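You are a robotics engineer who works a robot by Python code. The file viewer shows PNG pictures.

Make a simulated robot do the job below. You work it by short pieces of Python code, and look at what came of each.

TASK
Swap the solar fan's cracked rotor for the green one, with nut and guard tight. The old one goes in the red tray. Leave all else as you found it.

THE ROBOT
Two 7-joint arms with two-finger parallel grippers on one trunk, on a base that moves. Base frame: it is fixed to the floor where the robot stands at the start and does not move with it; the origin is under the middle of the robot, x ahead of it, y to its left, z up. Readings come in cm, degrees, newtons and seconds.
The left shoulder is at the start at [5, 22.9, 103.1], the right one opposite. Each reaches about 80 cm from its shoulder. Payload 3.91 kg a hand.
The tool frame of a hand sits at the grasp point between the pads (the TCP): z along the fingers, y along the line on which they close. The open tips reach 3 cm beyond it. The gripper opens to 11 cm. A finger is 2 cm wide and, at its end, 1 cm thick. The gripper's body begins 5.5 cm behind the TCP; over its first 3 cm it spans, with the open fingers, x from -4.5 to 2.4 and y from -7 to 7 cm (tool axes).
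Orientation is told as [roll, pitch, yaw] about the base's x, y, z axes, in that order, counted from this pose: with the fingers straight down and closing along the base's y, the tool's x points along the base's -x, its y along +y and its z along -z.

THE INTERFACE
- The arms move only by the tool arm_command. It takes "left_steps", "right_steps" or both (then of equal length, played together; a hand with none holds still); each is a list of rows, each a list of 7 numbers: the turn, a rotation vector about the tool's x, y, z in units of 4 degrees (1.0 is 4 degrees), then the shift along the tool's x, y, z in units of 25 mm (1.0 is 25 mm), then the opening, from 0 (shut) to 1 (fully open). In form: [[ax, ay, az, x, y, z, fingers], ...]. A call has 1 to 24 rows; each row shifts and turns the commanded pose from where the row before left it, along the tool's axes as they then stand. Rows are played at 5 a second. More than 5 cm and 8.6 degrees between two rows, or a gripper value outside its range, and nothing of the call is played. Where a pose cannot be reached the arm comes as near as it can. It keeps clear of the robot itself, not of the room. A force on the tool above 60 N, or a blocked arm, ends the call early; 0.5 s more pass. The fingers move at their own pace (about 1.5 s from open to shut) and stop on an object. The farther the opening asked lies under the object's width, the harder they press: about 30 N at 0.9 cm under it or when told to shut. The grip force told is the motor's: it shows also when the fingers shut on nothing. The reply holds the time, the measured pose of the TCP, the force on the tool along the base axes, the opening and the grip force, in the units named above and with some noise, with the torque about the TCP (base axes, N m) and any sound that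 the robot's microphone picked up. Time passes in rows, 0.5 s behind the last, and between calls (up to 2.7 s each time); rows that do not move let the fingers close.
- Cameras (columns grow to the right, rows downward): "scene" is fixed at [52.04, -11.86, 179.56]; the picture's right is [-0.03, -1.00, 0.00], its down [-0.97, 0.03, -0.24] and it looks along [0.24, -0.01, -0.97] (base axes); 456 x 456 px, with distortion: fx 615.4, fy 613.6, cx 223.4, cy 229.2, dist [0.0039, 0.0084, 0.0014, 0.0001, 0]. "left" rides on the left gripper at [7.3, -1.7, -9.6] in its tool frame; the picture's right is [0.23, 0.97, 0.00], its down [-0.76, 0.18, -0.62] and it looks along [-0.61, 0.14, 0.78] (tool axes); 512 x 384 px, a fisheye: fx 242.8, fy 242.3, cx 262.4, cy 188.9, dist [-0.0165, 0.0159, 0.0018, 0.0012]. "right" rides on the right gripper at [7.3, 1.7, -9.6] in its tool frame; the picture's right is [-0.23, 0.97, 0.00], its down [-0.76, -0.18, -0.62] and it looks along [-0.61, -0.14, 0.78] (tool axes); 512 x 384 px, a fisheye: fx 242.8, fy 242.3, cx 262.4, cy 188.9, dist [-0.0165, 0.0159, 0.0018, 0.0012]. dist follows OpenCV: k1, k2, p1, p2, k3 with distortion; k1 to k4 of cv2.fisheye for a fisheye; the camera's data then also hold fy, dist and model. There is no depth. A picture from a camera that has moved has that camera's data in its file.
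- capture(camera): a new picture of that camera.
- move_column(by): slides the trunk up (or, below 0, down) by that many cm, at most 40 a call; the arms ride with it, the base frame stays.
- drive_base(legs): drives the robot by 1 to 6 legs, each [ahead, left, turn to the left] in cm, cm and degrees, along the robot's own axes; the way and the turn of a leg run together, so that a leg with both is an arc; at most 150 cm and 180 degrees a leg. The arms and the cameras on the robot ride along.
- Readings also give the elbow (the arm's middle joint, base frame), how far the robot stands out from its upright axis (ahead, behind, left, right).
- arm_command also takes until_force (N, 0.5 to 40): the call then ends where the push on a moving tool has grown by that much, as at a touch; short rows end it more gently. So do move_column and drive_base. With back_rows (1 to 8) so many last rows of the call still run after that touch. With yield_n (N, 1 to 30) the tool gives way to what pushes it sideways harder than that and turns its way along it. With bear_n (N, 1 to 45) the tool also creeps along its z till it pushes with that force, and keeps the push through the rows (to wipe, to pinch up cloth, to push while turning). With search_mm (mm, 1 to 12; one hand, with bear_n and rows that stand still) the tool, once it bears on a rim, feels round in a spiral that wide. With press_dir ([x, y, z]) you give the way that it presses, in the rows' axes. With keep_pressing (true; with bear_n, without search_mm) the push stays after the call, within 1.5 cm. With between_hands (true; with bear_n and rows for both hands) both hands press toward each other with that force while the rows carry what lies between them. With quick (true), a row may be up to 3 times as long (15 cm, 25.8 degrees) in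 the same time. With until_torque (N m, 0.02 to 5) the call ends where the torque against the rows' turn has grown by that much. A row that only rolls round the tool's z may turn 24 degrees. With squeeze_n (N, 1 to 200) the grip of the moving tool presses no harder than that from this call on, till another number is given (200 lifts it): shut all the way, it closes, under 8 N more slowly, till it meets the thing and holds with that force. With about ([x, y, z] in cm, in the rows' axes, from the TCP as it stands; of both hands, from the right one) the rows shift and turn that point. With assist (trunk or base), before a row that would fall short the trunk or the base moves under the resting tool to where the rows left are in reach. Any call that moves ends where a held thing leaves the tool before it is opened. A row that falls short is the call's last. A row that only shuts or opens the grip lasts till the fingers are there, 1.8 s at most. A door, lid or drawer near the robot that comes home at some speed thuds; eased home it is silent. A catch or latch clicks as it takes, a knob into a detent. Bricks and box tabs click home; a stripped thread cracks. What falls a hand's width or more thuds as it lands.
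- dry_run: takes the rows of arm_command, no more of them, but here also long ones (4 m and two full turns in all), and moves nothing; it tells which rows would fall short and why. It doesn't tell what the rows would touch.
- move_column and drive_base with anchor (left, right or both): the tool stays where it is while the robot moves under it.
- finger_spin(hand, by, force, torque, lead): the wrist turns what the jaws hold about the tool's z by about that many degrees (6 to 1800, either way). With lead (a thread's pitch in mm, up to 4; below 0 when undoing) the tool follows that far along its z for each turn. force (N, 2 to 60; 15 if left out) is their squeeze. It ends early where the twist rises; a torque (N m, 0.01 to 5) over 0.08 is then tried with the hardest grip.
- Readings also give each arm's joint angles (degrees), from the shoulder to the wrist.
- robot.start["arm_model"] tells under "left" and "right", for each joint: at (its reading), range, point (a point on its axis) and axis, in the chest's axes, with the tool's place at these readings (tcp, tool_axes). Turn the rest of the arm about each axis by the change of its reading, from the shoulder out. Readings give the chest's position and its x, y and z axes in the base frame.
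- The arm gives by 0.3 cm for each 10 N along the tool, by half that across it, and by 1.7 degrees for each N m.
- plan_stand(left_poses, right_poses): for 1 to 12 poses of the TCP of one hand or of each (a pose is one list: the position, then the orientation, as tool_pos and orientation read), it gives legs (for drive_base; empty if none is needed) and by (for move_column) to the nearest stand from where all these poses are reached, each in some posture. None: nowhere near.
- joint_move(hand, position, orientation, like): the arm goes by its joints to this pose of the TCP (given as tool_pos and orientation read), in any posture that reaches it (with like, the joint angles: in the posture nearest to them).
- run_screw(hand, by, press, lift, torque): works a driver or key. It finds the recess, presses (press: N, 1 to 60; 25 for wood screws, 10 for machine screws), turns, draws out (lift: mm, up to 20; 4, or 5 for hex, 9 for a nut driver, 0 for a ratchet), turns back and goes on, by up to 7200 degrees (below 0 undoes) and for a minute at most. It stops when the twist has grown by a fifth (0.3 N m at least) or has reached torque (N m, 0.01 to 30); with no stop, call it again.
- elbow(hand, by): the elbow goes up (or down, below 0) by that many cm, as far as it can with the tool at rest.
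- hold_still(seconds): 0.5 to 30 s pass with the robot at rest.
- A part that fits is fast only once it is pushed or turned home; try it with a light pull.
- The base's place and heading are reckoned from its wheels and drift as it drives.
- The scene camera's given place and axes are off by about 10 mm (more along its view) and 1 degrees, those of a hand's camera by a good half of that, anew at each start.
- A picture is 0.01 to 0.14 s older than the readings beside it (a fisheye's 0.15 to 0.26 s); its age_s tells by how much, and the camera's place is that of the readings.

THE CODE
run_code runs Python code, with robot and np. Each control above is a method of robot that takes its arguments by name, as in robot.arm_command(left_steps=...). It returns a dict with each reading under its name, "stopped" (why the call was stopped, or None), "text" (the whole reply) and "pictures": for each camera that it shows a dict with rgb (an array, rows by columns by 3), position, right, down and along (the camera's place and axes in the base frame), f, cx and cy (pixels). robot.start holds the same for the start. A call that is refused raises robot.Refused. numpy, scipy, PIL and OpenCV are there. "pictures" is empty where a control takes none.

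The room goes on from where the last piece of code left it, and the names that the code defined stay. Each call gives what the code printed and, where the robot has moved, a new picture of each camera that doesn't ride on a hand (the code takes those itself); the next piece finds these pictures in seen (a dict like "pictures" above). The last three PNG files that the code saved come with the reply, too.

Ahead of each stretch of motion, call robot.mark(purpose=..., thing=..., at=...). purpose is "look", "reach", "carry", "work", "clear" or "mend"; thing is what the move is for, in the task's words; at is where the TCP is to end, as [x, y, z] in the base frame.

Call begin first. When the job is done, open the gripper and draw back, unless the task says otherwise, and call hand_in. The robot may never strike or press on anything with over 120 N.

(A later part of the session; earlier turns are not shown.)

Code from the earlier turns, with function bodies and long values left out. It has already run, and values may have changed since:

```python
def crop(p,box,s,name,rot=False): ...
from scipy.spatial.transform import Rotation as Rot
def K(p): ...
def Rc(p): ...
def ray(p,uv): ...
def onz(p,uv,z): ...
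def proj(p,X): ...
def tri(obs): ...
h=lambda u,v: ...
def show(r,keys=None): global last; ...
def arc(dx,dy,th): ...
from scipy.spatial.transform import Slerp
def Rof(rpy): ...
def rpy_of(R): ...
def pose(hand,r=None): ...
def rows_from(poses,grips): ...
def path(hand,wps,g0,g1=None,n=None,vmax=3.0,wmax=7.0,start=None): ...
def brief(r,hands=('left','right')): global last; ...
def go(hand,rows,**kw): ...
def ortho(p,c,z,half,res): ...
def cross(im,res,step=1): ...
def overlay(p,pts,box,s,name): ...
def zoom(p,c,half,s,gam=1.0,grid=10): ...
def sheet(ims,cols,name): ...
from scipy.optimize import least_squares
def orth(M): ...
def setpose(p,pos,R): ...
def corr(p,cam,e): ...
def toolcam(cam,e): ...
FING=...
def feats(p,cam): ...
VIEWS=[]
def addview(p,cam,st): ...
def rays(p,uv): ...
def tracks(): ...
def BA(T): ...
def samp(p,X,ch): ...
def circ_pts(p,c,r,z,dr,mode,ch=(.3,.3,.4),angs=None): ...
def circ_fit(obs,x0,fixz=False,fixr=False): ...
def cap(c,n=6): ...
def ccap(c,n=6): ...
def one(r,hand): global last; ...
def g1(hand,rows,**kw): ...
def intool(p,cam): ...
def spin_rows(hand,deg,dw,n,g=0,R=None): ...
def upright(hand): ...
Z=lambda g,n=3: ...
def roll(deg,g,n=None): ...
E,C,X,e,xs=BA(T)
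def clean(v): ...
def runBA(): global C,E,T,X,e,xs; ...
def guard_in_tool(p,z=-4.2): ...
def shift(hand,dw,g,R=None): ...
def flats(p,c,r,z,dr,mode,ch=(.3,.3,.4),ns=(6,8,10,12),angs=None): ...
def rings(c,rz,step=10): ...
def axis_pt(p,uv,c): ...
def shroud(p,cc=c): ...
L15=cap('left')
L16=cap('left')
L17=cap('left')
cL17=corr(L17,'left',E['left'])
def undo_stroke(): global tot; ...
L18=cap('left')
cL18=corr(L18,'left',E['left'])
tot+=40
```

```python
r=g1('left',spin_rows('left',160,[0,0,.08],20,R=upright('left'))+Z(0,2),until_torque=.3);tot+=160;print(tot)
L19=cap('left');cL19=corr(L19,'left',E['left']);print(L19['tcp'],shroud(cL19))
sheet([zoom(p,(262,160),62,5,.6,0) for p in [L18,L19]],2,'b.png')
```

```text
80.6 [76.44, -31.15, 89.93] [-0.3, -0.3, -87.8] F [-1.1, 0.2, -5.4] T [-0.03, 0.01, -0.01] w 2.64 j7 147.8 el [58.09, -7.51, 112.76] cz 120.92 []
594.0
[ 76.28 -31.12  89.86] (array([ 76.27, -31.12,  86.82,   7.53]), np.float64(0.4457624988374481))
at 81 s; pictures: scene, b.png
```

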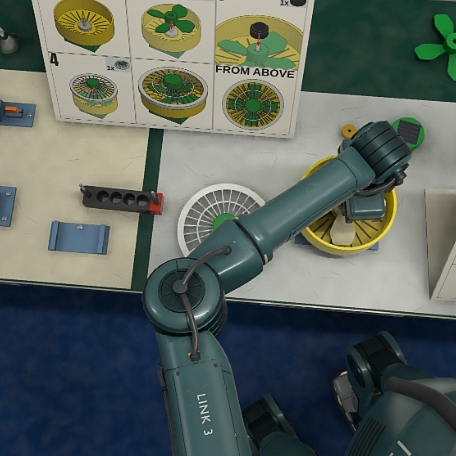

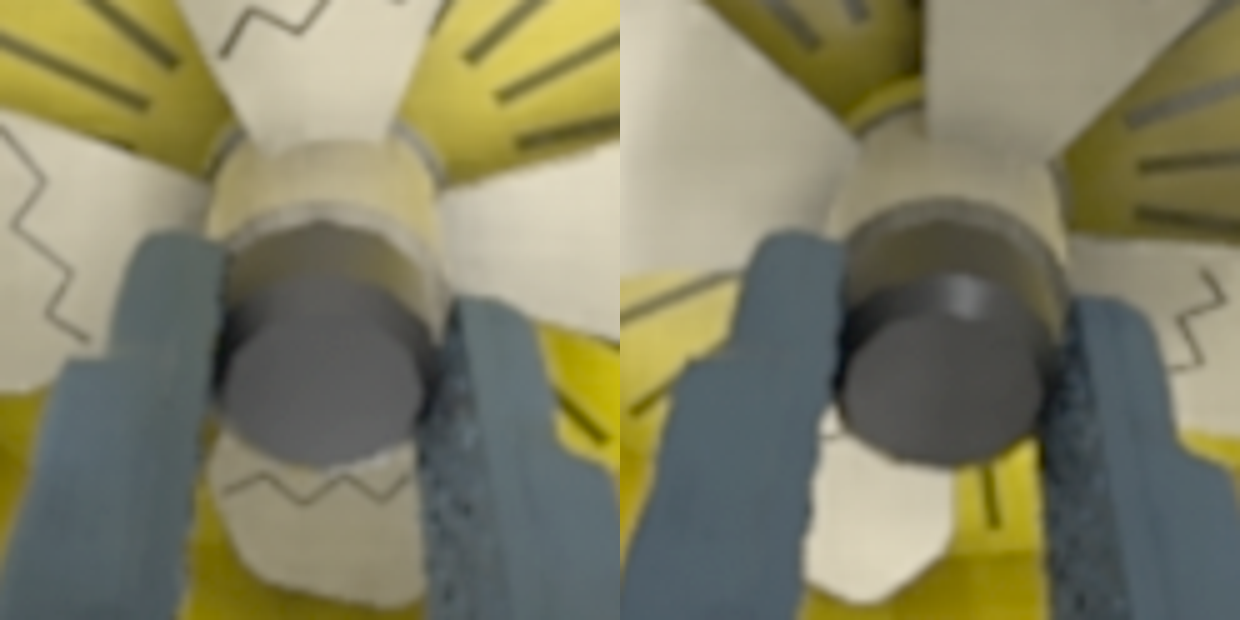

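```python
def undo_stroke2():
    global tot
    F=np.array(last['left_wrist_force'])
    r=g1('left',shift('left',[F[0]*.008,F[1]*.008,-.2],0)+Z(.32,1)+shift('left',[0,0,-.08],.32)+roll(-300,.32)+Z(0,1))
    rows=roll(300,0,18)
    for i in range(18): rows[i][5]=-(.08/18+(.05 if i<4 else 0))/2.5
    r=g1('left',rows+Z(0,2),until_torque=.3);tot+=300;print(tot)
    return r['stopped'] or r['left_wrist_force'][2]>-1.2
for i in range(2):
    if undo_stroke2(): break
L20=cap('left');cL20=corr(L20,'left',E['left']);print(L20['tcp'],shroud(cL20))
sheet([zoom(p,(262,160),62,5,.6,0) for p in [L19,L20]],2,'b.png')
```

```text
85.5 [76.43, -31.11, 89.92] [-0.1, -0.1, -27.8] F [0.3, -0.7, -0.6] T [0.01, -0.01, 0.01] w 2.65 j7 -150.8 el [58.85, -8.06, 116.44] cz 120.92 []
89.6 [76.3, -31.2, 90.01] [-0.1, -0.2, -87.8] F [-0.7, -1.1, -3.3] T [-0.01, 0.01, -0.02] w 2.64 j7 148.1 el [58.3, -7.62, 112.71] cz 120.89 []
894.0
94.5 [76.36, -31.12, 89.85] [-0.5, 0.2, -27.6] F [0.4, 0.7, 0.3] T [0.03, 0.0, -0.02] w 2.65 j7 -150.9 el [59.0, -7.89, 116.36] cz 120.89 []
99.1 [76.37, -31.23, 89.82] [-0.5, -0.2, -87.9] F [-1.2, -0.4, -3.2] T [-0.02, 0.17, -0.02] w 2.64 j7 147.9 el [58.07, -7.39, 113.29] cz 120.9 []
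1194.0
[ 76.26 -31.25  89.87] (array([ 76.28, -31.28,  86.86,   7.53]), np.float64(0.38291478143339647))
at 99 s; pictures: scene, b.png
```

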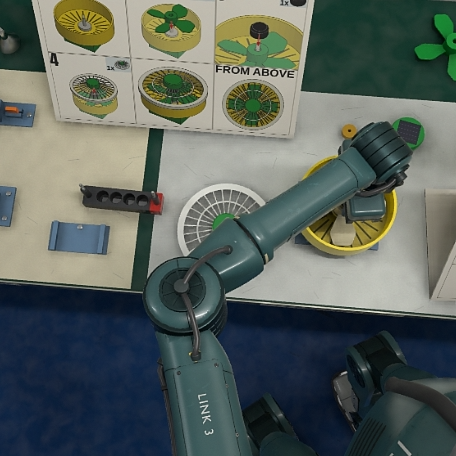

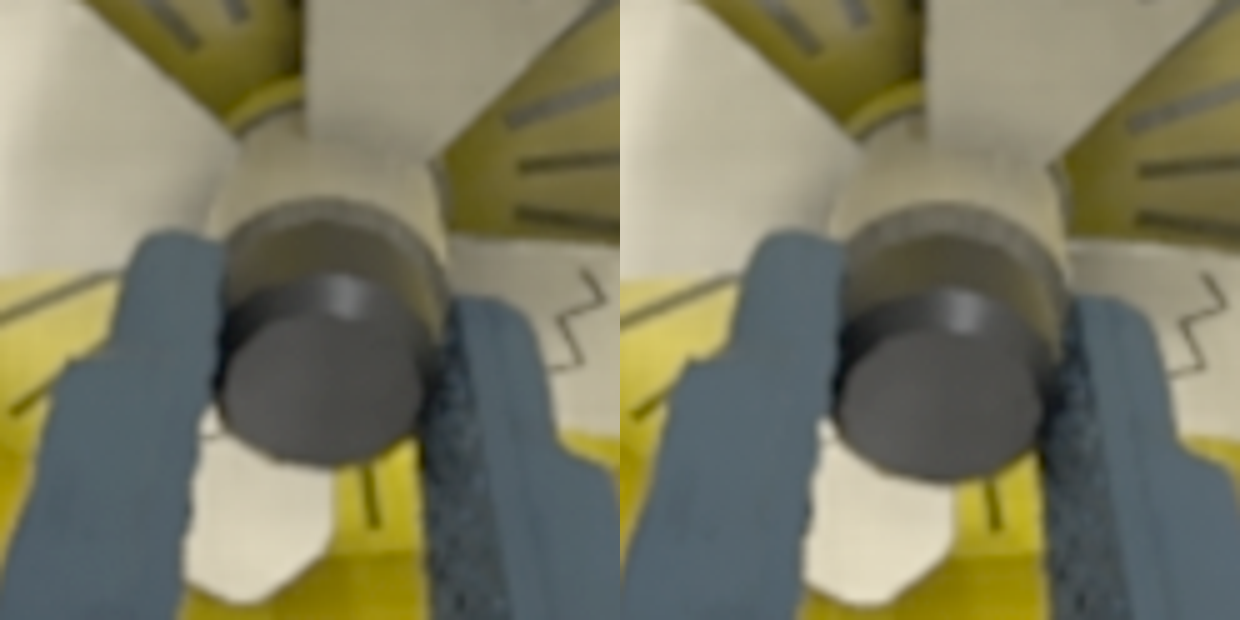

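```python
def undo_stroke2():
    global tot
    F=np.array(last['left_wrist_force'])
    r=g1('left',shift('left',[F[0]*.008,F[1]*.008,-.17],0)+Z(.32,1)+roll(-300,.32)+Z(0,1))
    rows=roll(300,0,18)
    for i in range(18): rows[i][5]=-(.09/18+(.05 if i<4 else 0))/2.5
    r=g1('left',rows+Z(0,2),until_torque=.3);tot+=300;print(tot)
    return r['stopped'] or r['left_wrist_force'][2]>-1.2
for i in range(3):
    if undo_stroke2(): break
L21=cap('left');cL21=corr(L21,'left',E['left']);print(L21['tcp'],shroud(cL21))
sheet([zoom(p,(262,160),62,5,.6,0) for p in [L20,L21]],2,'b.png')
```

```text
104.3 [76.4, -31.22, 89.87] [-0.3, -0.2, -27.8] F [-0.2, 0.3, 2.7] T [-0.01, 0.02, 0.0] w 2.64 j7 -150.6 el [58.55, -7.61, 116.39] cz 120.9 []
108.4 [76.34, -31.12, 90.27] [0.1, -0.3, -87.8] F [-0.1, 0.4, 0.3] T [0.0, 0.0, -0.01] w 2.64 j7 148.7 el [58.17, -7.29, 113.36] cz 120.88 []
1494.0
[ 76.17 -31.08  90.24] (array([ 76.22, -31.13,  86.88,   7.53]), np.float64(0.27358858922214935))
at 108 s; pictures: scene, b.png
```

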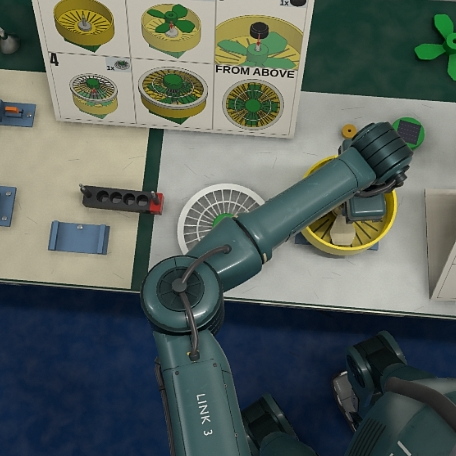

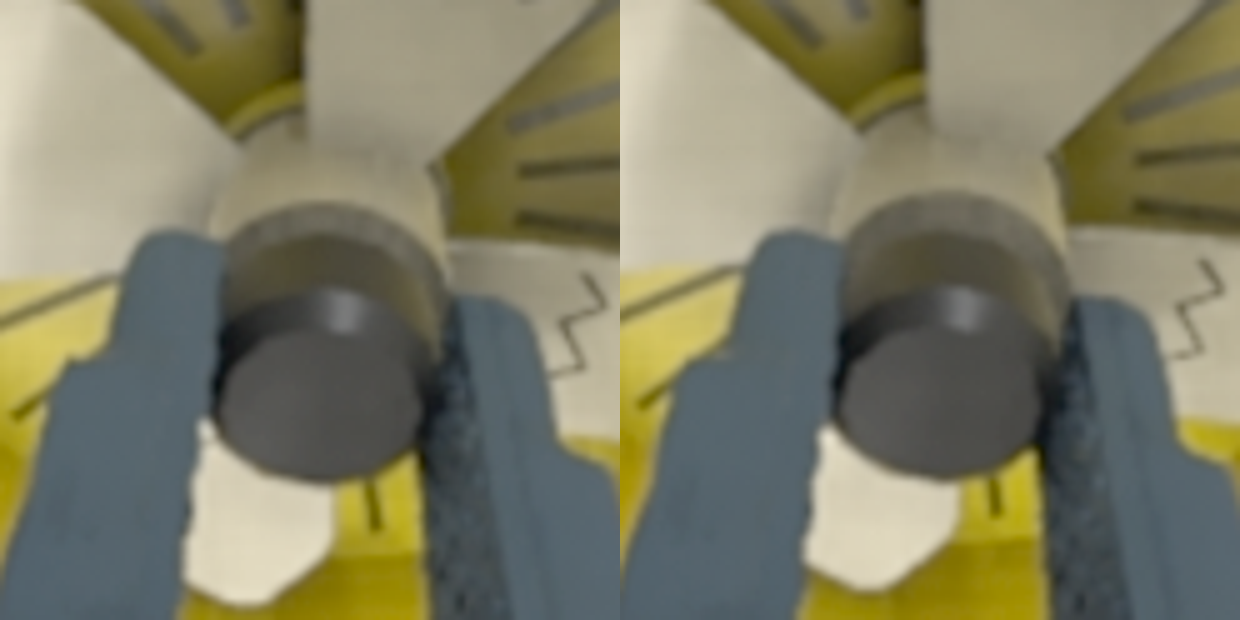

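```python
NUT_REF=L21
robot.mark(purpose='carry',thing="nut",at=[72,-11,100])
p,R=pose('left')
r=g1('left',path('left',[(p+[0,0,3],R)],0,vmax=.5),until_force=5)
L22=cap('left');cL22=corr(L22,'left',E['left']);crop(L22,(100,0,420,280),3.5,'a.png')
AM=robot.start['arm_model']
def fk(hand,q,r=None):
    r=r or last;m=AM[hand];R=np.eye(3);t=np.zeros(3);pts=[]
    for i in range(7):
        P=np.array(m['point'][i]);pts.append(R@P+t)
        Ri=Rot.from_rotvec(np.radians(q[i]-m['at'][i])*np.array(m['axis'][i])).as_matrix()
        t=t+R@(P-Ri@P);R=R@Ri
    A=np.array(r['chest axes']).T;o=np.array(r['chest position'])
    return o+A@(R@np.array(m['tcp'])+t),A@R@np.array(m['tool_axes']).T,o+np.array(pts)@A.T
def ik(hand,p,R,q0,ez=None):
    R=R if np.ndim(R)==2 else Rof(R);rg=np.array(AM[hand]['range'])
    def f(q):
        a,b,P=fk(hand,q)
        return np.r_[a-p,Rot.from_matrix(b@R.T).as_rotvec(degrees=True)*.3,(q-q0)*.002,0 if ez is None else (P[3,2]-ez)*.1]
    s=least_squares(f,np.clip(q0,rg[:,0]+1,rg[:,1]-1),bounds=(rg[:,0],rg[:,1]));return s.x,np.abs(s.fun[:6]).max(),fk(hand,s.x)[2]
SH=np.linspace([77,-46.8,104.5],[74.3,-87.5,104.5],30)
def clear(P):
    pts=np.vstack([np.linspace(P[1],P[3],20),np.linspace(P[3],P[5],20)]);return np.linalg.norm(pts[:,None]-SH[None],axis=2).min()
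q0=np.array(last['right_joint angles']);print(fk('right',q0)[0],last['right_tool_pos'])
for name,p,o in [('fan',[76.3,-31.1,88],[0,0,40]),('tray',[94,-82,83.5],[0,0,-45]),('green',[107,-54,82.5],[0,-15,-20]),('green',[107,-54,82.5],[0,-20,-20]),('fan',[76.3,-31.1,88],[0,-20,40])]:
    for ez in [None,115,120,125]:
        q,er,P=ik('right',np.array(p),o,q0,ez);print(name,o,ez,q.round(),round(er,2),P[3].round(),round(clear(P),1))
```

```text
110.5 [76.35, -30.92, 93.14] [0.1, -0.3, -87.8] F [-0.8, 0.6, 0.2] T [0.0, -0.02, -0.02] w 2.64 j7 149.1 el [58.24, -7.01, 114.44] cz 120.86 []
[ 80.62 -51.03 123.31] [80.57, -50.99, 123.22]
fan [0, 0, 40] None [ -66.  147.   36.  118.  -90.   38. -118.] 2.42 [ 79. -57. 130.] 10.9
fan [0, 0, 40] 115 [ -66.  147.   36.  118.  -90.   38. -118.] 2.43 [ 79. -57. 130.] 10.9
fan [0, 0, 40] 120 [ -66.  147.   36.  118.  -90.   38. -118.] 2.42 [ 79. -57. 130.] 10.9
fan [0, 0, 40] 125 [ -66.  147.   36.  118.  -90.   38. -118.] 2.42 [ 79. -57. 130.] 10.9
tray [0, 0, -45] None [   4.   72.  -12.   58. -101.   74. -136.] 0.0 [ 65. -80. 111.] 3.6
tray [0, 0, -45] 115 [  18.   79.  -40.   58.  -87.   66. -135.] 0.01 [ 67. -80. 115.] 6.0
tray [0, 0, -45] 120 [  70.   82. -108.   58.  -71.   57. -137.] 0.01 [ 68. -79. 118.] 8.4
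tray [0, 0, -45] 125 [  99.   78. -147.   58.  -58.   52. -140.] 0.01 [ 70. -78. 120.] 9.9
green [0, -15, -20] None [ -66.  146.   -0.   79.  -51.   15. -120.] 5.14 [ 79. -59. 130.] 16.9
green [0, -15, -20] 115 [ -66.  146.    0.   79.  -51.   16. -119.] 5.14 [ 79. -59. 130.] 16.9
green [0, -15, -20] 120 [ -66.  146.    0.   79.  -51.   16. -120.] 5.14 [ 79. -59. 130.] 16.9
green [0, -15, -20] 125 [ -66.  146.    0.   79.  -51.   16. -120.] 5.14 [ 79. -59. 130.] 16.9
green [0, -20, -20] None [ -66.  147.   -0.   81.  -67.   14. -104.] 5.11 [ 79. -59. 130.] 16.5
green [0, -20, -20] 115 [ -66.  146.    0.   81.  -68.   14. -103.] 5.11 [ 79. -59. 130.] 16.4
green [0, -20, -20] 120 [ -66.  147.    0.   81.  -68.   14. -103.] 5.11 [ 79. -59. 130.] 16.4
green [0, -20, -20] 125 [ -66.  147.    0.   81.  -67.   14. -103.] 5.11 [ 79. -59. 130.] 16.4
fan [0, -20, 40] None [ -66.  147.   32.  126. -130.   35.  -83.] 2.01 [ 79. -58. 130.] 9.2
fan [0, -20, 40] 115 [ -66.  147.   32.  126. -130.   35.  -83.] 2.0 [ 79. -58. 130.] 9.2
fan [0, -20, 40] 120 [ -66.  147.   32.  126. -130.   35.  -83.] 2.01 [ 79. -58. 130.] 9.2
fan [0, -20, 40] 125 [ -66.  147.   32.  126. -130.   35.  -83.] 2.01 [ 79. -58. 130.] 9.2
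at 111 s; pictures: scene, a.png
```

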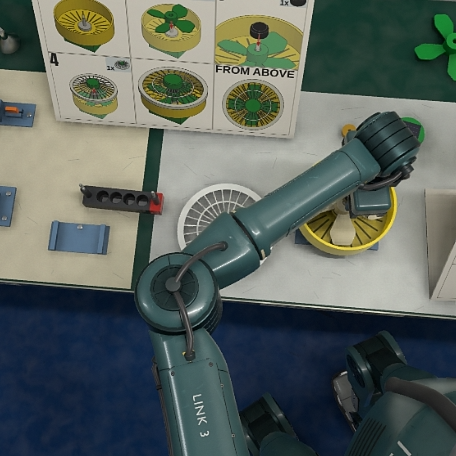

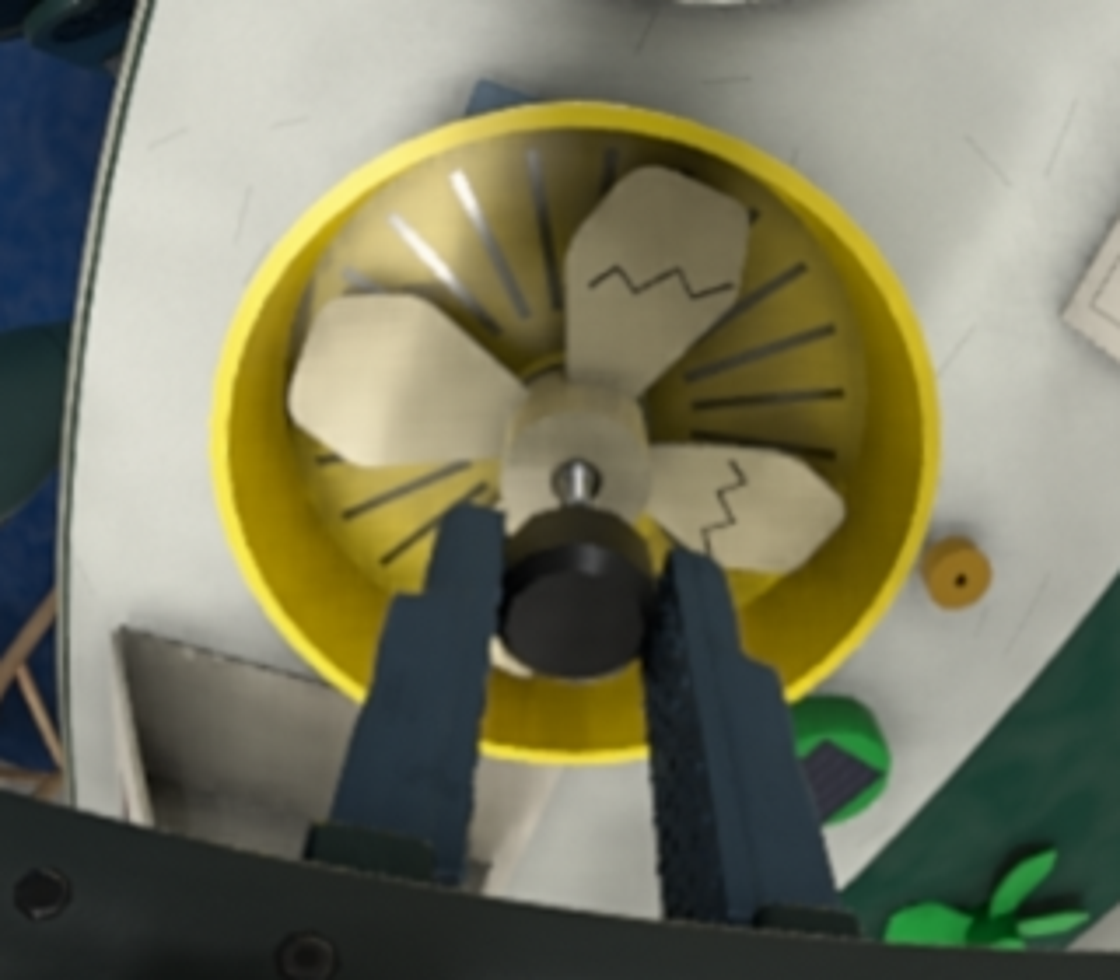

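```python
def sols(hand,p,o,seeds,ezs):
    for q0 in seeds:
        for ez in ezs:
            q,er,P=ik(hand,np.array(p,float),o,np.array(q0,float),ez)
            if er<.15: print('  ',ez,q.round(),P[3].round(),'clear',round(clear(P),1),'elbow',round(np.linalg.norm(P[3]-SH,axis=1).min(),1))
A=[100,40,-110,90,-70,60,-120];B=[-40,130,30,100,-70,60,-120]
for name,p,o in [('now',[80.5,-51,123.3],[0,0,27]),('mid',[78,-38,108],[0,0,30]),('hover',[76.3,-31.1,96],[0,0,40]),('fan',[76.3,-31.1,88],[0,0,40]),('tray',[94,-82,83.5],[0,0,-45]),('green',[107,-54,82.5],[0,-15,-20]),('green',[107,-54,82.5],[0,-22,-20]),('fan',[76.3,-31.1,88],[0,-20,40])]:
    print(name,o);sols('right',p,o,[A,B],[112,120,128,136])
rows=rows_from([pose('right'),(np.array([76.3,-31.1,96]),Rof([0,0,40])),(np.array([76.3,-31.1,88]),Rof([0,0,40]))],[.5,.5])
print(robot.dry_run(right_steps=rows)['text'])
```

```text
now [0, 0, 27]
   120 [ 131.   71.  -96.  111.  -64.  115. -134.] [ 71. -76. 129.] clear 24.1 elbow 24.4
   128 [ 132.   71.  -97.  111.  -64.  115. -135.] [ 71. -76. 129.] clear 24.3 elbow 24.7
   136 [ 169.   62. -143.  111.  -55.  100. -144.] [ 66. -76. 136.] clear 29.8 elbow 32.7
   120 [ -49.  109.   84.  111.  -64.  115. -134.] [ 71. -76. 129.] clear 24.1 elbow 24.4
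   128 [ -48.  109.   83.  111.  -64.  115. -135.] [ 71. -76. 129.] clear 24.3 elbow 24.7
   136 [ -11.  118.   36.  111.  -55.  100. -144.] [ 66. -76. 136.] clear 29.9 elbow 32.8
mid [0, 0, 30]
   112 [  69.   49.  -52.  121.  -91.  115. -116.] [ 78. -65. 114.] clear 10.0 elbow 10.0
   120 [  86.   55.  -73.  121.  -85.  103. -116.] [ 78. -67. 120.] clear 15.7 elbow 15.8
   128 [ 113.   55. -105.  121.  -76.   87. -119.] [ 77. -68. 128.] clear 22.5 elbow 23.5
   136 [ 136.   47. -132.  121.  -66.   71. -124.] [ 74. -66. 136.] clear 24.1 elbow 31.5
   112 [ -66.  125.   74.  121.  -76.   86. -119.] [ 77. -68. 128.] clear 22.7 elbow 23.8
   120 [ -66.  125.   74.  121.  -76.   87. -119.] [ 77. -68. 128.] clear 22.7 elbow 23.8
   128 [ -66.  125.   74.  121.  -76.   87. -119.] [ 77. -68. 128.] clear 22.7 elbow 23.8
   136 [ -44.  133.   47.  121.  -66.   71. -124.] [ 74. -66. 136.] clear 24.1 elbow 31.6
hover [0, 0, 40]
   112 [  68.   41.  -76.  115. -105.   96. -122.] [ 79. -61. 112.] clear 8.1 elbow 8.1
   120 [  89.   41. -100.  115.  -95.   81. -119.] [ 80. -60. 120.] clear 13.1 elbow 16.1
   128 [ 108.   36. -123.  115.  -85.   64. -119.] [ 80. -58. 128.] clear 16.3 elbow 23.7
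   136 [ 124.   22. -144.  115.  -70.   45. -124.] [ 77. -53. 136.] clear 18.5 elbow 31.4
fan [0, 0, 40]
   112 [  70.   40.  -92.  110. -110.   82. -121.] [ 79. -61. 112.] clear 5.2 elbow 8.1
   120 [  90.   36. -117.  110. -100.   65. -117.] [ 81. -58. 120.] clear 9.2 elbow 16.1
   128 [ 107.   25. -140.  110.  -88.   46. -115.] [ 80. -52. 128.] clear 12.8 elbow 23.7
   136 [ 112.   18. -147.  110.  -81.   38. -116.] [ 79. -50. 131.] clear 13.9 elbow 26.2
tray [0, 0, -45]
   112 [   6.   75.  -20.   58.  -96.   71. -135.] [ 66. -80. 112.] clear 4.5 elbow 12.0
   120 [  94.   79. -140.   58.  -61.   53. -139.] [ 70. -78. 120.] clear 9.5 elbow 16.2
   128 [  99.   78. -147.   58.  -58.   52. -140.] [ 70. -78. 120.] clear 9.9 elbow 16.6
   136 [  99.   78. -147.   58.  -58.   52. -140.] [ 70. -78. 120.] clear 9.9 elbow 16.6
   112 [   5.   74.  -17.   58.  -98.   72. -135.] [ 66. -80. 112.] clear 4.2 elbow 11.9
   120 [  66.   82. -103.   58.  -72.   58. -137.] [ 68. -79. 118.] clear 8.2 elbow 15.0
green [0, -15, -20]
   112 [  67.   49.  -88.   53. -106.   59. -123.] [ 78. -65. 112.] clear 7.7 elbow 7.9
   120 [  91.   39. -147.   53.  -63.   39. -125.] [ 80. -60. 120.] clear 14.0 elbow 15.6
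   128 [  91.   40. -147.   53.  -64.   39. -125.] [ 80. -60. 120.] clear 14.1 elbow 15.7
   136 [  91.   40. -147.   54.  -64.   39. -124.] [ 80. -60. 120.] clear 14.1 elbow 15.8
green [0, -22, -20]
   112 [  65.   51.  -89.   60. -117.   56. -113.] [ 77. -66. 112.] clear 7.4 elbow 7.8
   120 [  92.   42. -145.   60.  -84.   36. -108.] [ 80. -61. 120.] clear 13.6 elbow 15.9
   128 [  92.   41. -147.   60.  -82.   35. -107.] [ 80. -61. 120.] clear 13.8 elbow 16.2
   136 [  93.   41. -147.   61.  -83.   35. -107.] [ 80. -61. 120.] clear 13.8 elbow 16.3
fan [0, -20, 40]
   112 [  68.   47.  -97.  123. -135.   72. -109.] [ 78. -64. 112.] clear 4.9 elbow 7.9
   120 [  90.   41. -123.  123. -131.   59.  -96.] [ 80. -60. 120.] clear 7.4 elbow 16.0
   128 [ 108.   27. -144.  123. -131.   44.  -79.] [ 80. -54. 128.] clear 10.3 elbow 23.6
   136 [ 110.   24. -147.  123. -132.   41.  -75.] [ 79. -52. 129.] clear 10.9 elbow 24.9
right hand would fall short: row 1, 2 (row 1: the arm would meet the other arm; short by 17.2 cm and 7.0 degrees; the last pose is in reach with the trunk moved by -35.0 cm; with assist the robot looks for a place from which the rows are in reach)
at 111 s; pictures: scene
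```

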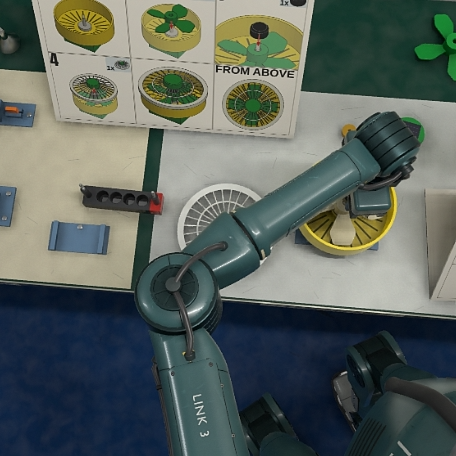

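```python
def simq(hand,q,targets,step=1.0):
    q=np.array(q,float);out=[]
    for p1,o in targets:
        p0,Ra,_=fk(hand,q);Rb=o if np.ndim(o)==2 else Rof(o);sl=Slerp([0,1],Rot.from_matrix([Ra,Rb]))
        n=int(max(np.linalg.norm(p1-p0)/step,np.degrees(Rot.from_matrix(Ra.T@Rb).magnitude())/4,2));cl=99
        for t in list(np.linspace(0,1,n+1)[1:])+[1]:
            a,b,P=fk(hand,q);J=np.zeros((6,7))
            for i in range(7):
                dq=q.copy();dq[i]+=.01;a2,b2,_=fk(hand,dq);J[:,i]=np.r_[a2-a,Rot.from_matrix(b2@b.T).as_rotvec(degrees=True)]/.01
            q=q+np.linalg.pinv(J)@np.r_[p0+(np.array(p1)-p0)*t-a,Rot.from_matrix(sl(t).as_matrix()@b.T).as_rotvec(degrees=True)];cl=min(cl,clear(P))
        print(p1,q.round(1),fk(hand,q)[2][3].round(1),'clear',round(cl,1))
    return q
simq('left',[107.4,8.6,-68.3,93.3,-69.9,112.1,-88],[([76.8,-30.9,95.5],[0,0,20]),([76.5,-31.1,91.6],[0,0,8.3])])
r=g1('left',path('left',[([75.5,-27,97.5],[0,0,-97]),([72,-9,101],[0,0,-125])],0,vmax=2.8)+Z(0,1))
L23=cap('left');crop(L23,(0,0,512,384),2,'a.png');S23=cap('scene',8);R23=cap('right')
sheet([zoom(S23,(347,202),25,14,1,0),zoom(R23,(360,76),25,14,1.5,0)],2,'b.png')
q0=np.array(last['right_joint angles'])
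for tgt,ez in [([77.5,-37,114],134),([77.5,-37,114],138)]:
    q1,er,P=ik('right',np.array(tgt),[0,0,30],np.array(A,float),ez);print(q1.round(),er,P[3])
    for t in np.linspace(0,1,7):
        a,b,P=fk('right',q0+(q1-q0)*t);print('   ',a.round(),rpy_of(b).round(),P[3].round())
    simq('right',q1,[([76.3,-31.1,96],[0,0,40]),([76.3,-31.1,88],[0,0,40]),([79,-33,100],[0,0,30]),([96,-42,100],[0,0,0]),([97,-65,100],[0,0,-30]),([94,-82,98],[0,0,-45]),([94,-82,83.5],[0,0,-45]),([96,-80,92],[0,0,-45]),([107,-54,82.5],[0,-15,-20])],2)
```

```text
[76.8, -30.9, 95.5] [  82.2  -10.2  -93.    73.4  -96.9   86.3 -103.1] [ 58.8  -6.9 116.7] clear 18.8
[76.5, -31.1, 91.6] [  78.8  -10.7  -96.5   71.9  -99.1   82.5 -114.9] [ 58.6  -7.3 114.8] clear 16.9
113.1 [72.0, -9.07, 101.08] [-0.2, 0.0, -124.9] F [0.3, 0.4, 0.3] T [-0.01, 0.01, -0.03] w 2.64 j7 98.0 el [48.64, 9.83, 119.11] cz 120.86 []
[ 130.   50. -113.  117.  -64.   86. -121.] 0.000408940122632373 [ 74.96 -66.95 133.98]
    [ 81. -51. 123.] [ 0.  0. 27.] [ 65. -76. 138.]
    [ 81. -56. 121.] [12. -1. 14.] [ 62. -81. 132.]
    [ 81. -55. 117.] [23.  2. 10.] [ 63. -82. 125.]
    [ 81. -49. 114.] [30.  4. 15.] [ 67. -80. 120.]
    [ 79. -42. 113.] [28.  5. 24.] [ 72. -76. 121.]
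    [ 77. -38. 113.] [18.  4. 30.] [ 76. -71. 126.]
    [ 78. -37. 114.] [-0.  0. 30.] [ 75. -67. 134.]
[76.3, -31.1, 96] [ 107.8   35.7 -122.5  115.3  -85.5   64.4 -118.6] [ 79.7 -58.1 127.8] clear 16.2
[76.3, -31.1, 88] [  98.2   32.1 -127.2  110.2  -95.    56.9 -115.7] [ 80.6 -55.9 123.5] clear 10.8
[79, -33, 100] [ 113.    41.  -121.5  114.2  -80.    68.9 -116.5] [ 78.8 -61.2 129.5] clear 10.9
[96, -42, 100] [ 110.    48.4 -124.4   83.8  -74.2   73.  -124. ] [ 78.3 -64.8 127.3] clear 18.2
[97, -65, 100] [ 120.3   77.3 -130.7   82.5  -82.1   80.  -120.8] [ 70.2 -77.7 123.9] clear 18.2
[94, -82, 98] [ 124.9   93.7 -129.3   70.   -90.5   85.1 -130.9] [ 64.  -82.1 119.6] clear 14.1
[94, -82, 83.5] [  98.4   78.1 -147.    58.1  -57.3   51.5 -140.5] [ 70.1 -78.  120.3] clear 9.8
[96, -80, 92] [ 119.4   83.4 -145.5   64.4  -74.9   68.  -131.6] [ 67.9 -79.7 121.7] clear 9.9
[107, -54, 82.5] [  88.8   41.5 -140.5   52.6  -69.7   41.5 -123.4] [ 79.9 -61.2 118.8] clear 13.5
[ 141.   45. -127.  117.  -58.   79. -126.] 0.0005846190887126568 [ 72.82 -66.29 137.94]
    [ 81. -51. 123.] [ 0.  0. 27.] [ 65. -76. 138.]
    [ 81. -56. 120.] [14. -1. 14.] [ 62. -81. 131.]
    [ 81. -54. 116.] [28.  2. 12.] [ 63. -82. 124.]
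    [ 80. -47. 114.] [35.  4. 19.] [ 68. -80. 120.]
    [ 78. -39. 114.] [32.  4. 29.] [ 73. -75. 122.]
    [ 76. -36. 113.] [19.  4. 34.] [ 76. -70. 129.]
    [ 78. -37. 114.] [-0.  0. 30.] [ 73. -66. 138.]
[76.3, -31.1, 96] [ 116.9   29.7 -133.9  115.3  -78.7   54.5 -120.2] [ 78.6 -55.7 132.1] clear 17.6
[76.3, -31.1, 88] [ 106.6   25.3 -138.6  110.2  -88.3   46.5 -115.3] [ 79.9 -52.7 127.6] clear 12.6
[79, -33, 100] [ 122.6   35.1 -134.   114.2  -72.8   59.3 -119.1] [ 77.5 -59.1 133.8] clear 12.6
[96, -42, 100] [ 117.9   43.6 -138.4   83.8  -65.    65.9 -126.8] [ 77.9 -63.1 130.5] clear 19.0
[97, -65, 100] [ 134.8   72.5 -151.8   82.5  -74.9   73.9 -122.1] [ 70.5 -76.9 126.8] clear 20.0
[94, -82, 98] [ 149.8   96.3 -149.3   70.   -95.2   88.5 -131.1] [ 63.9 -82.1 118. ] clear 13.0
[94, -82, 83.5] [ 105.7   74.6 -161.2   58.1  -48.2   48.3 -143.7] [ 71.2 -77.  121.4] clear 10.6
[96, -80, 92] [ 133.9   77.5 -170.1   64.4  -63.6   61.9 -134.1] [ 69.1 -78.6 124.3] clear 10.7
[107, -54, 82.5] [  92.2   37.5 -152.4   52.6  -57.4   37.1 -126.9] [ 80.3 -59.4 120. ] clear 14.4
at 113 s; pictures: scene, a.png, b.png
```

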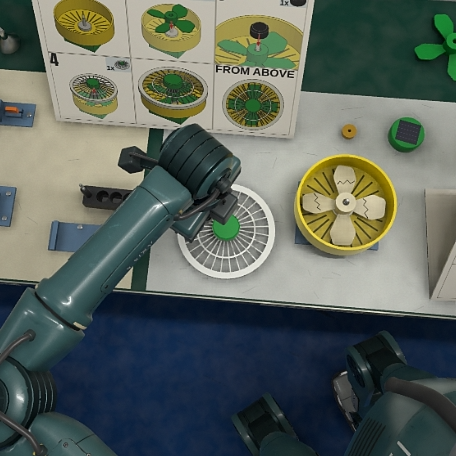

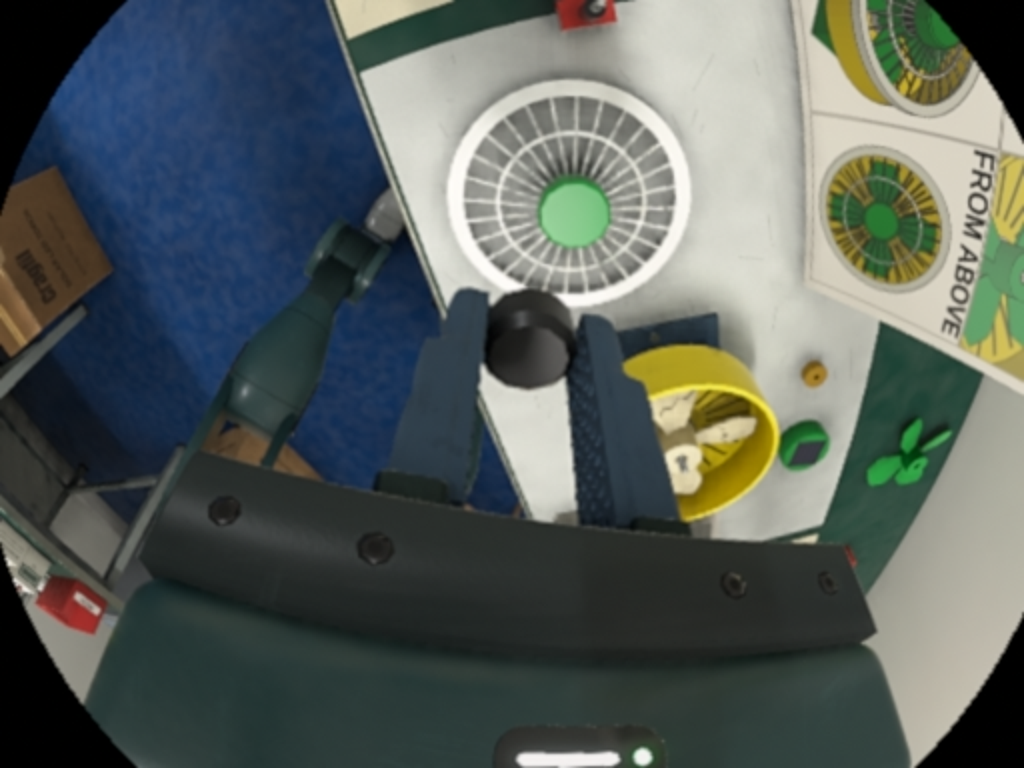

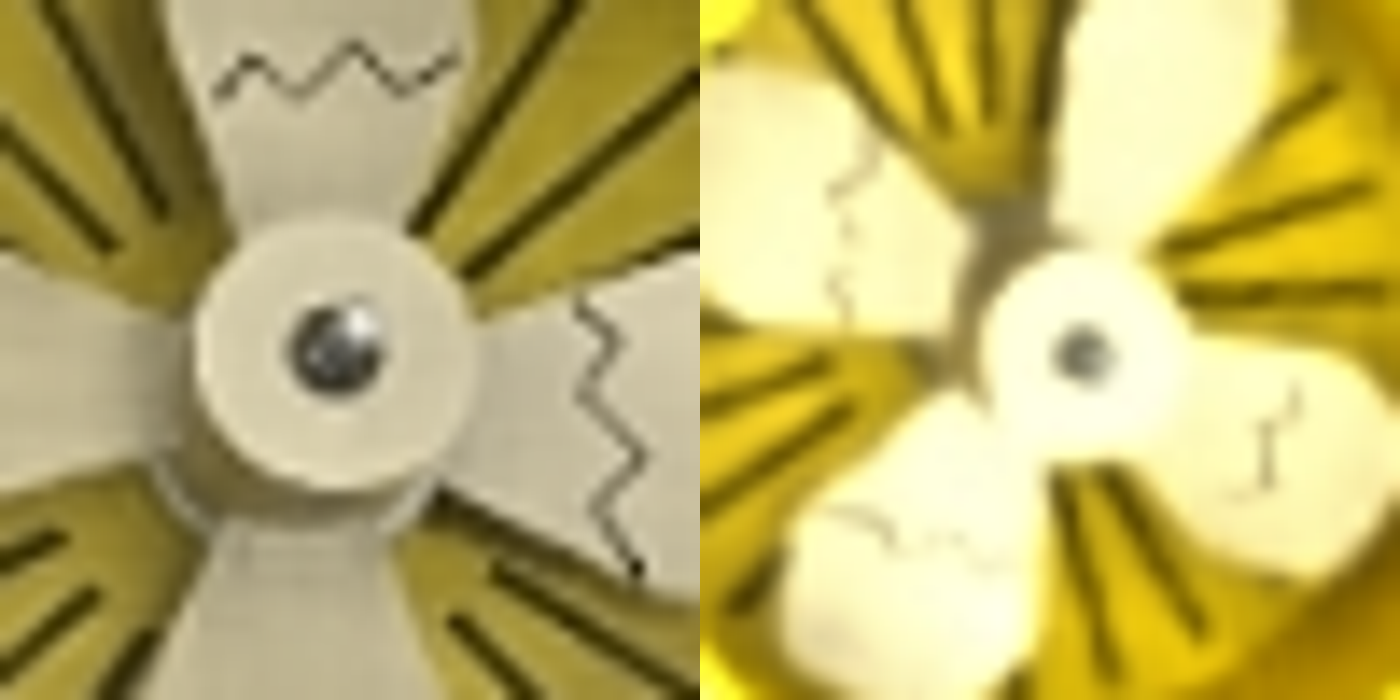

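```python
robot.mark(purpose='reach',thing="cracked rotor",at=[76.3,-31.1,88.1])
q1,er,P=ik('right',np.array([77.5,-36,115.5]),[0,0,30],np.array(A,float),135.5);print(q1)
r=robot.joint_move(hand='right',position=[77.5,-36,115.5],orientation=[0,0,30],like=[float(v) for v in q1]);brief(r)
R24=cap('right');crop(R24,(0,0,512,384),2,'a.png')
```

```text
[ 132.56   46.92 -114.53  114.93  -61.27   86.3  -122.15]
time: 117.9
left_tool_pos: [72.01, -9.12, 101.07]
left_orientation: [-0.2, 0.1, -124.8]
left_wrist_force: [0.3, 0.1, 1.1]
left_torque: [-0.04, 0.01, -0.03]
left_grip_width: 2.64
left_gripper_force: 29.8
left_joint angles: [85.6, 26.5, -85.7, 96.8, -93.7, 93.0, 98.1]
left_elbow: [48.87, 9.83, 118.74]
right_tool_pos: [77.56, -36.04, 115.39]
right_orientation: [0.2, -0.1, 29.9]
right_wrist_force: [0.2, -0.1, 0.1]
right_torque: [-0.01, 0.0, -0.01]
right_grip_width: 10.99
right_gripper_force: 0.0
right_joint angles: [128.7, 48.1, -109.7, 114.8, -63.0, 88.9, -121.0]
right_elbow: [75.35, -66.15, 133.98]
robot x, y, heading: [35.02, -36.4, 27.0]
chest position: [34.77, -36.54, 120.71]
stops so far: 1
at 118 s; pictures: scene, a.png
```

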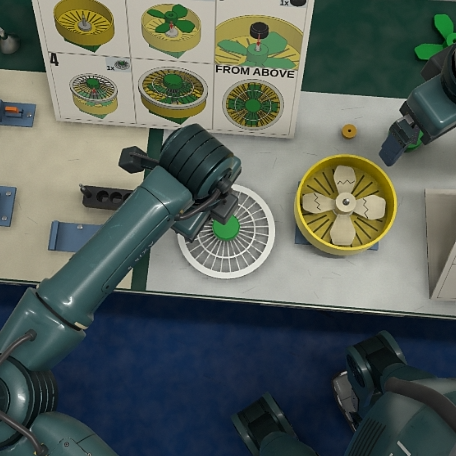

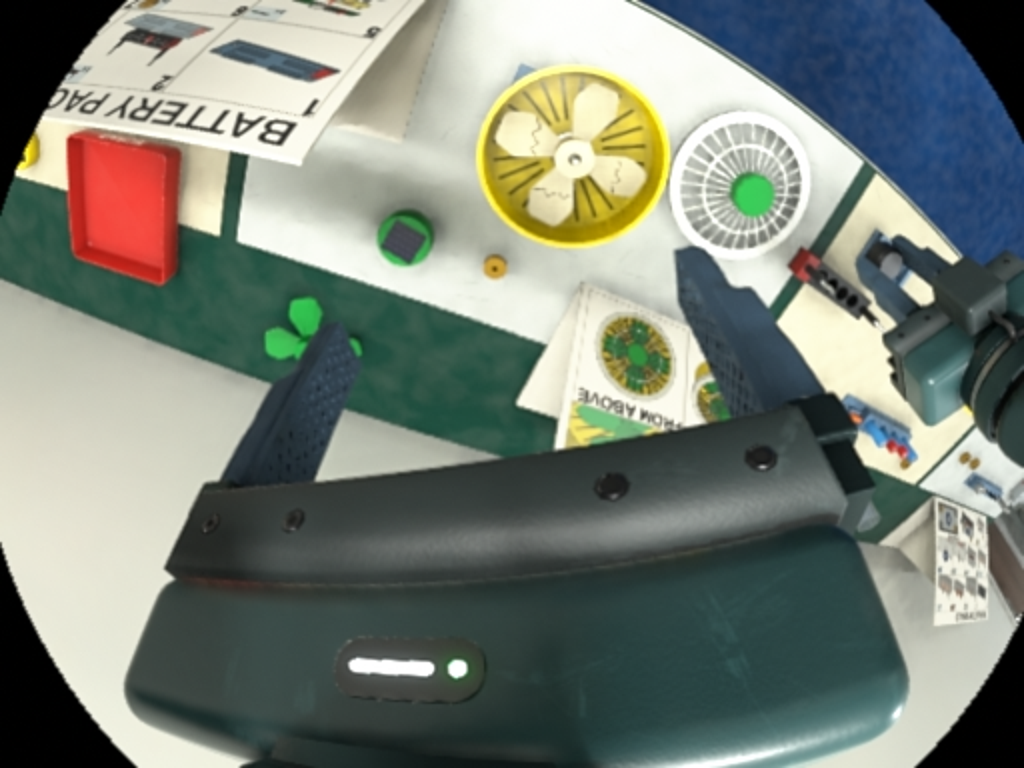

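```python
addview(R24,'right',2);clean(VIEWS[-1])
rows=path('right',[([76.5,-31.6,102],[0,0,38]),([76.3,-31.14,93],[0,0,42])],1,.46,vmax=2.5)
print(robot.dry_run(right_steps=rows)['text'])
r=g1('right',rows+Z(.46,1));print(last['right_joint angles'],clear(fk('right',last['right_joint angles'])[2]))
R25=cap('right',10);crop(R25,(0,0,512,384),2,'a.png');cR25=corr(R25,'right',E['right']);print(R25['tcp'],shroud(cR25))
p,R=R25['tcp'],R25['Rt'];w=last['right_grip_width']/2+xs[23]
pts=[p+R@np.array([x,y,xs[22]]) for x in(-.95,.95) for y in(-w,w)]
sh=shroud(cR25)[0]
overlay(cR25,pts+rings(sh,[(1.55,sh[2]-.62),(.5,sh[2]-.62)]),(190,90,330,200),8,'b.png')
```

```text
every row is in reach
121.0 [76.21, -31.17, 92.87] [-0.3, 0.3, 42.3] F [-0.1, 0.3, 0.0] T [0.02, -0.01, 0.02] w 5.06 j7 -119.6 el [80.03, -57.68, 125.42] cz 120.76 []
[102.7, 35.3, -122.5, 114.0, -90.3, 63.4, -119.6] 13.72533964958658
[ 76.23 -31.24  93.  ] (array([ 76.47, -31.12,  86.84,   7.53]), np.float64(0.33070543896373167))
at 121 s; pictures: scene, a.png, b.png
```

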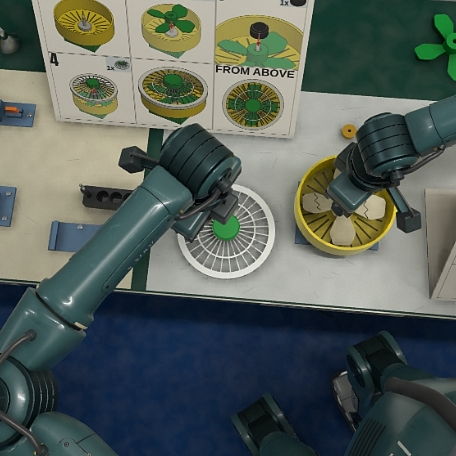

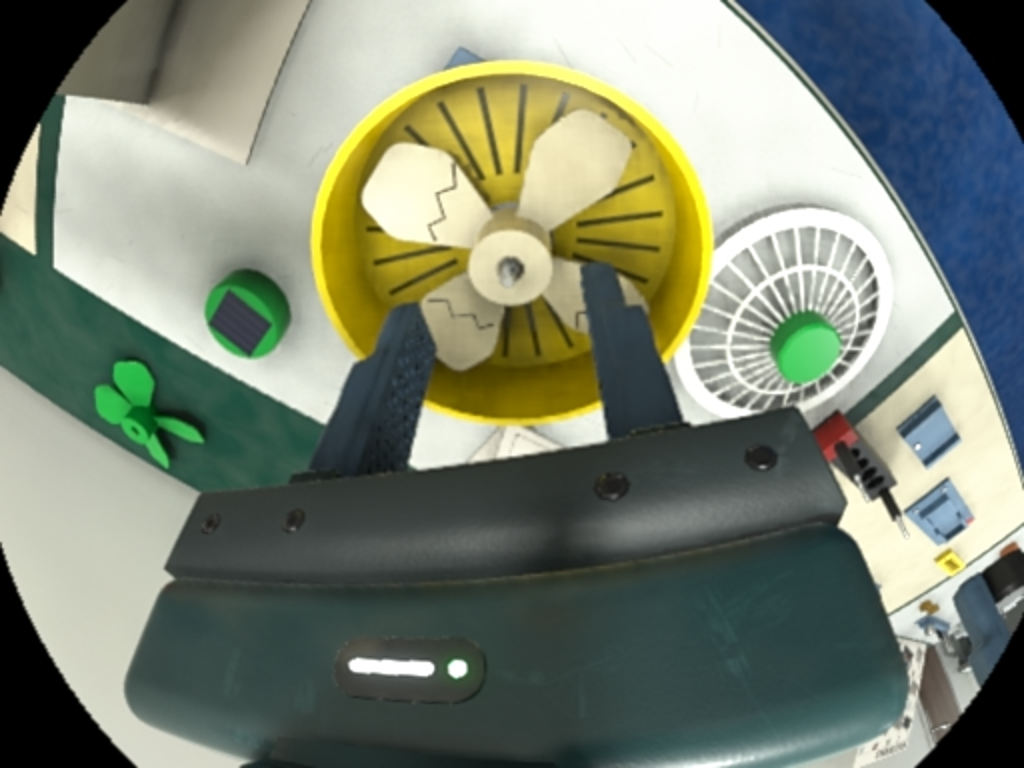

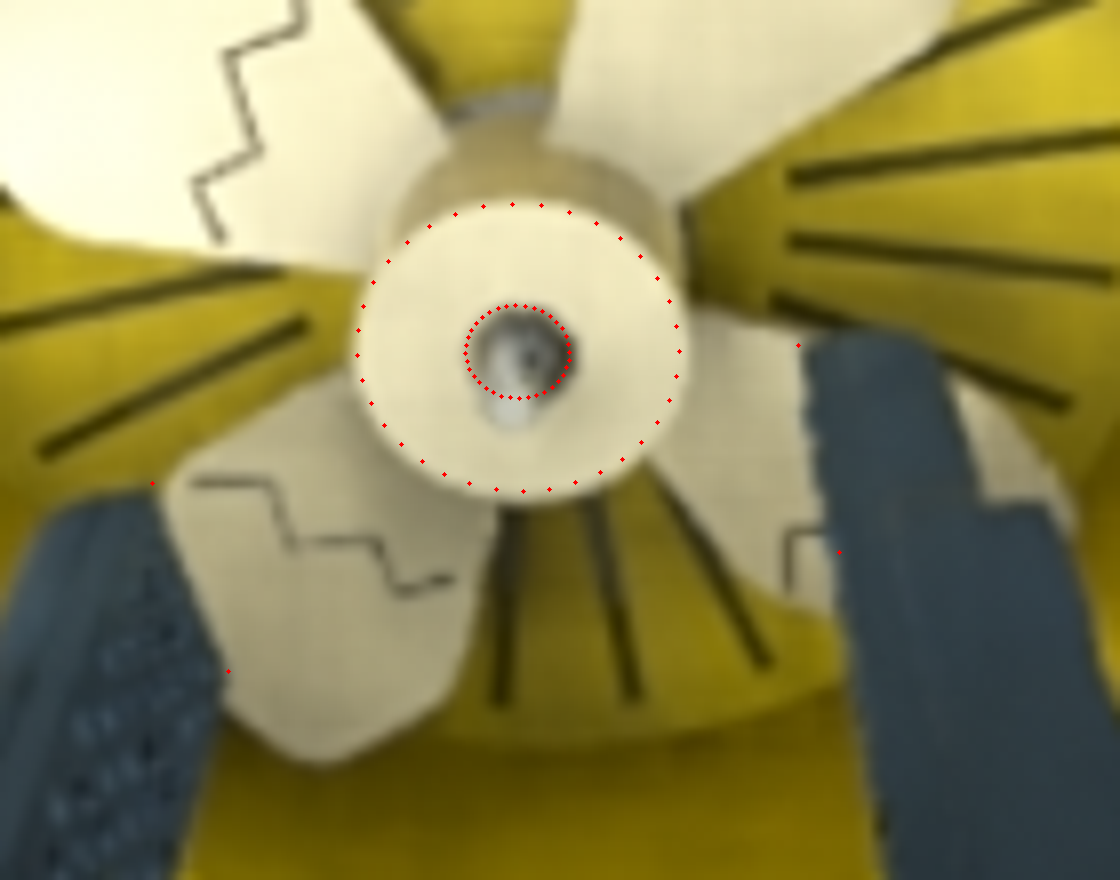

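```python
FING['right']+=[((1,-2.53),(209.2,150.7)),((1,2.53),(289.7,133))]
for p,cam in [(R25,'right'),(L23,'left'),(L21,'left'),(L18,'left')]:
    addview(p,cam,2);clean(VIEWS[-1])
runBA()
cR25=corr(R25,'right',E['right']);sh=shroud(cR25)[0];print(sh,[shroud(corr(p,'left',E['left']))[0] for p in (L15,L18,L21)])
print(np.sort(X[(e>0).sum(1)>3][:,2])[:40])
tg=[sh[0]-.05,sh[1]-.03,sh[2]-.62-1.1+xs[22]];print(tg)
assert np.linalg.norm(np.array(tg)-[76.4,-31.12,88.27])<.45
rows=path('right',[([tg[0],tg[1],91],[0,0,42]),(tg,[0,0,42])],.46,.39,vmax=1,start=(R25['tcp'],R25['Rt']))
r=g1('right',rows+Z(.39,1),until_force=6)
R26=cap('right',10);cR26=corr(R26,'right',E['right']);print(R26['tcp'],shroud(cR26));crop(R26,(100,0,420,280),3.5,'a.png')
```

```text
486 [51, 165, 126, 174, 124, 86, 35, 53, 9, 50, 55, 32, 95, 66, 41, 50, 20]
[[ 0.45 -0.25  0.39  0.34  0.22 -0.74]
 [ 0.14  0.88 -0.54  0.29  0.38  0.42]
 [-1.5   0.59  0.23  0.16  0.75  0.11]
 [ 0.16 -0.14  0.06  0.96  3.39  0.14]]
[[0.04 0.03 0.22 0.06 0.08 0.09]
 [0.04 0.03 0.22 0.07 0.09 0.09]
 [0.63 0.6  0.42 0.31 0.36 0.16]
 [0.08 0.09 0.06 0.01 0.23 0.02]]
median px 0.5205410602565584 fingers [np.float64(1.0069545023687851), np.float64(0.9832025442696306)]
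318 [26, 139, 82, 141, 83, 42, 14, 18, 0, 36, 12, 11, 51, 21, 13, 36, 3]
[[ 0.34 -0.27  0.43  0.16  0.22 -0.76]
 [ 0.07  0.81 -0.55  0.15  0.39  0.3 ]
 [-0.86  0.4   0.39  0.38  1.1  -0.06]
 [ 0.19 -0.17  0.06  0.95  3.26  0.09]]
[[0.04 0.03 0.22 0.07 0.08 0.09]
 [0.05 0.03 0.23 0.08 0.1  0.1 ]
 [0.71 0.66 0.45 0.34 0.41 0.17]
 [0.08 0.09 0.06 0.01 0.23 0.02]]
median px 0.19196632284574452 fingers [np.float64(0.7247152434882764), np.float64(0.9499475763339831)]
[ 76.39 -31.14  86.73   7.53] [array([ 76.3 , -31.17,  86.74,   7.53]), array([ 76.23, -31.13,  86.78,   7.53]), array([ 76.24, -31.11,  86.83,   7.53])]
[77.52 77.52 77.96 78.06 78.42 78.46 78.48 78.51 78.51 78.78 78.82 78.89
 79.67 80.38 80.96 81.63 82.37 83.07 83.36 85.93]
[np.float64(76.34490558969902), np.float64(-31.174381838941578), np.float64(88.27405916601113)]
123.4 [76.5, -31.16, 88.33] [0.1, 0.0, 41.8] F [0.6, -1.1, 0.6] T [0.0, -0.05, -0.01] w 4.46 j7 -118.1 el [80.64, -56.2, 123.46] cz 120.87 []
[ 76.41 -31.28  88.48] (array([ 76.48, -31.2 ,  86.58,   7.53]), np.float64(0.48942276958532405))
at 123 s; pictures: scene, a.png
```

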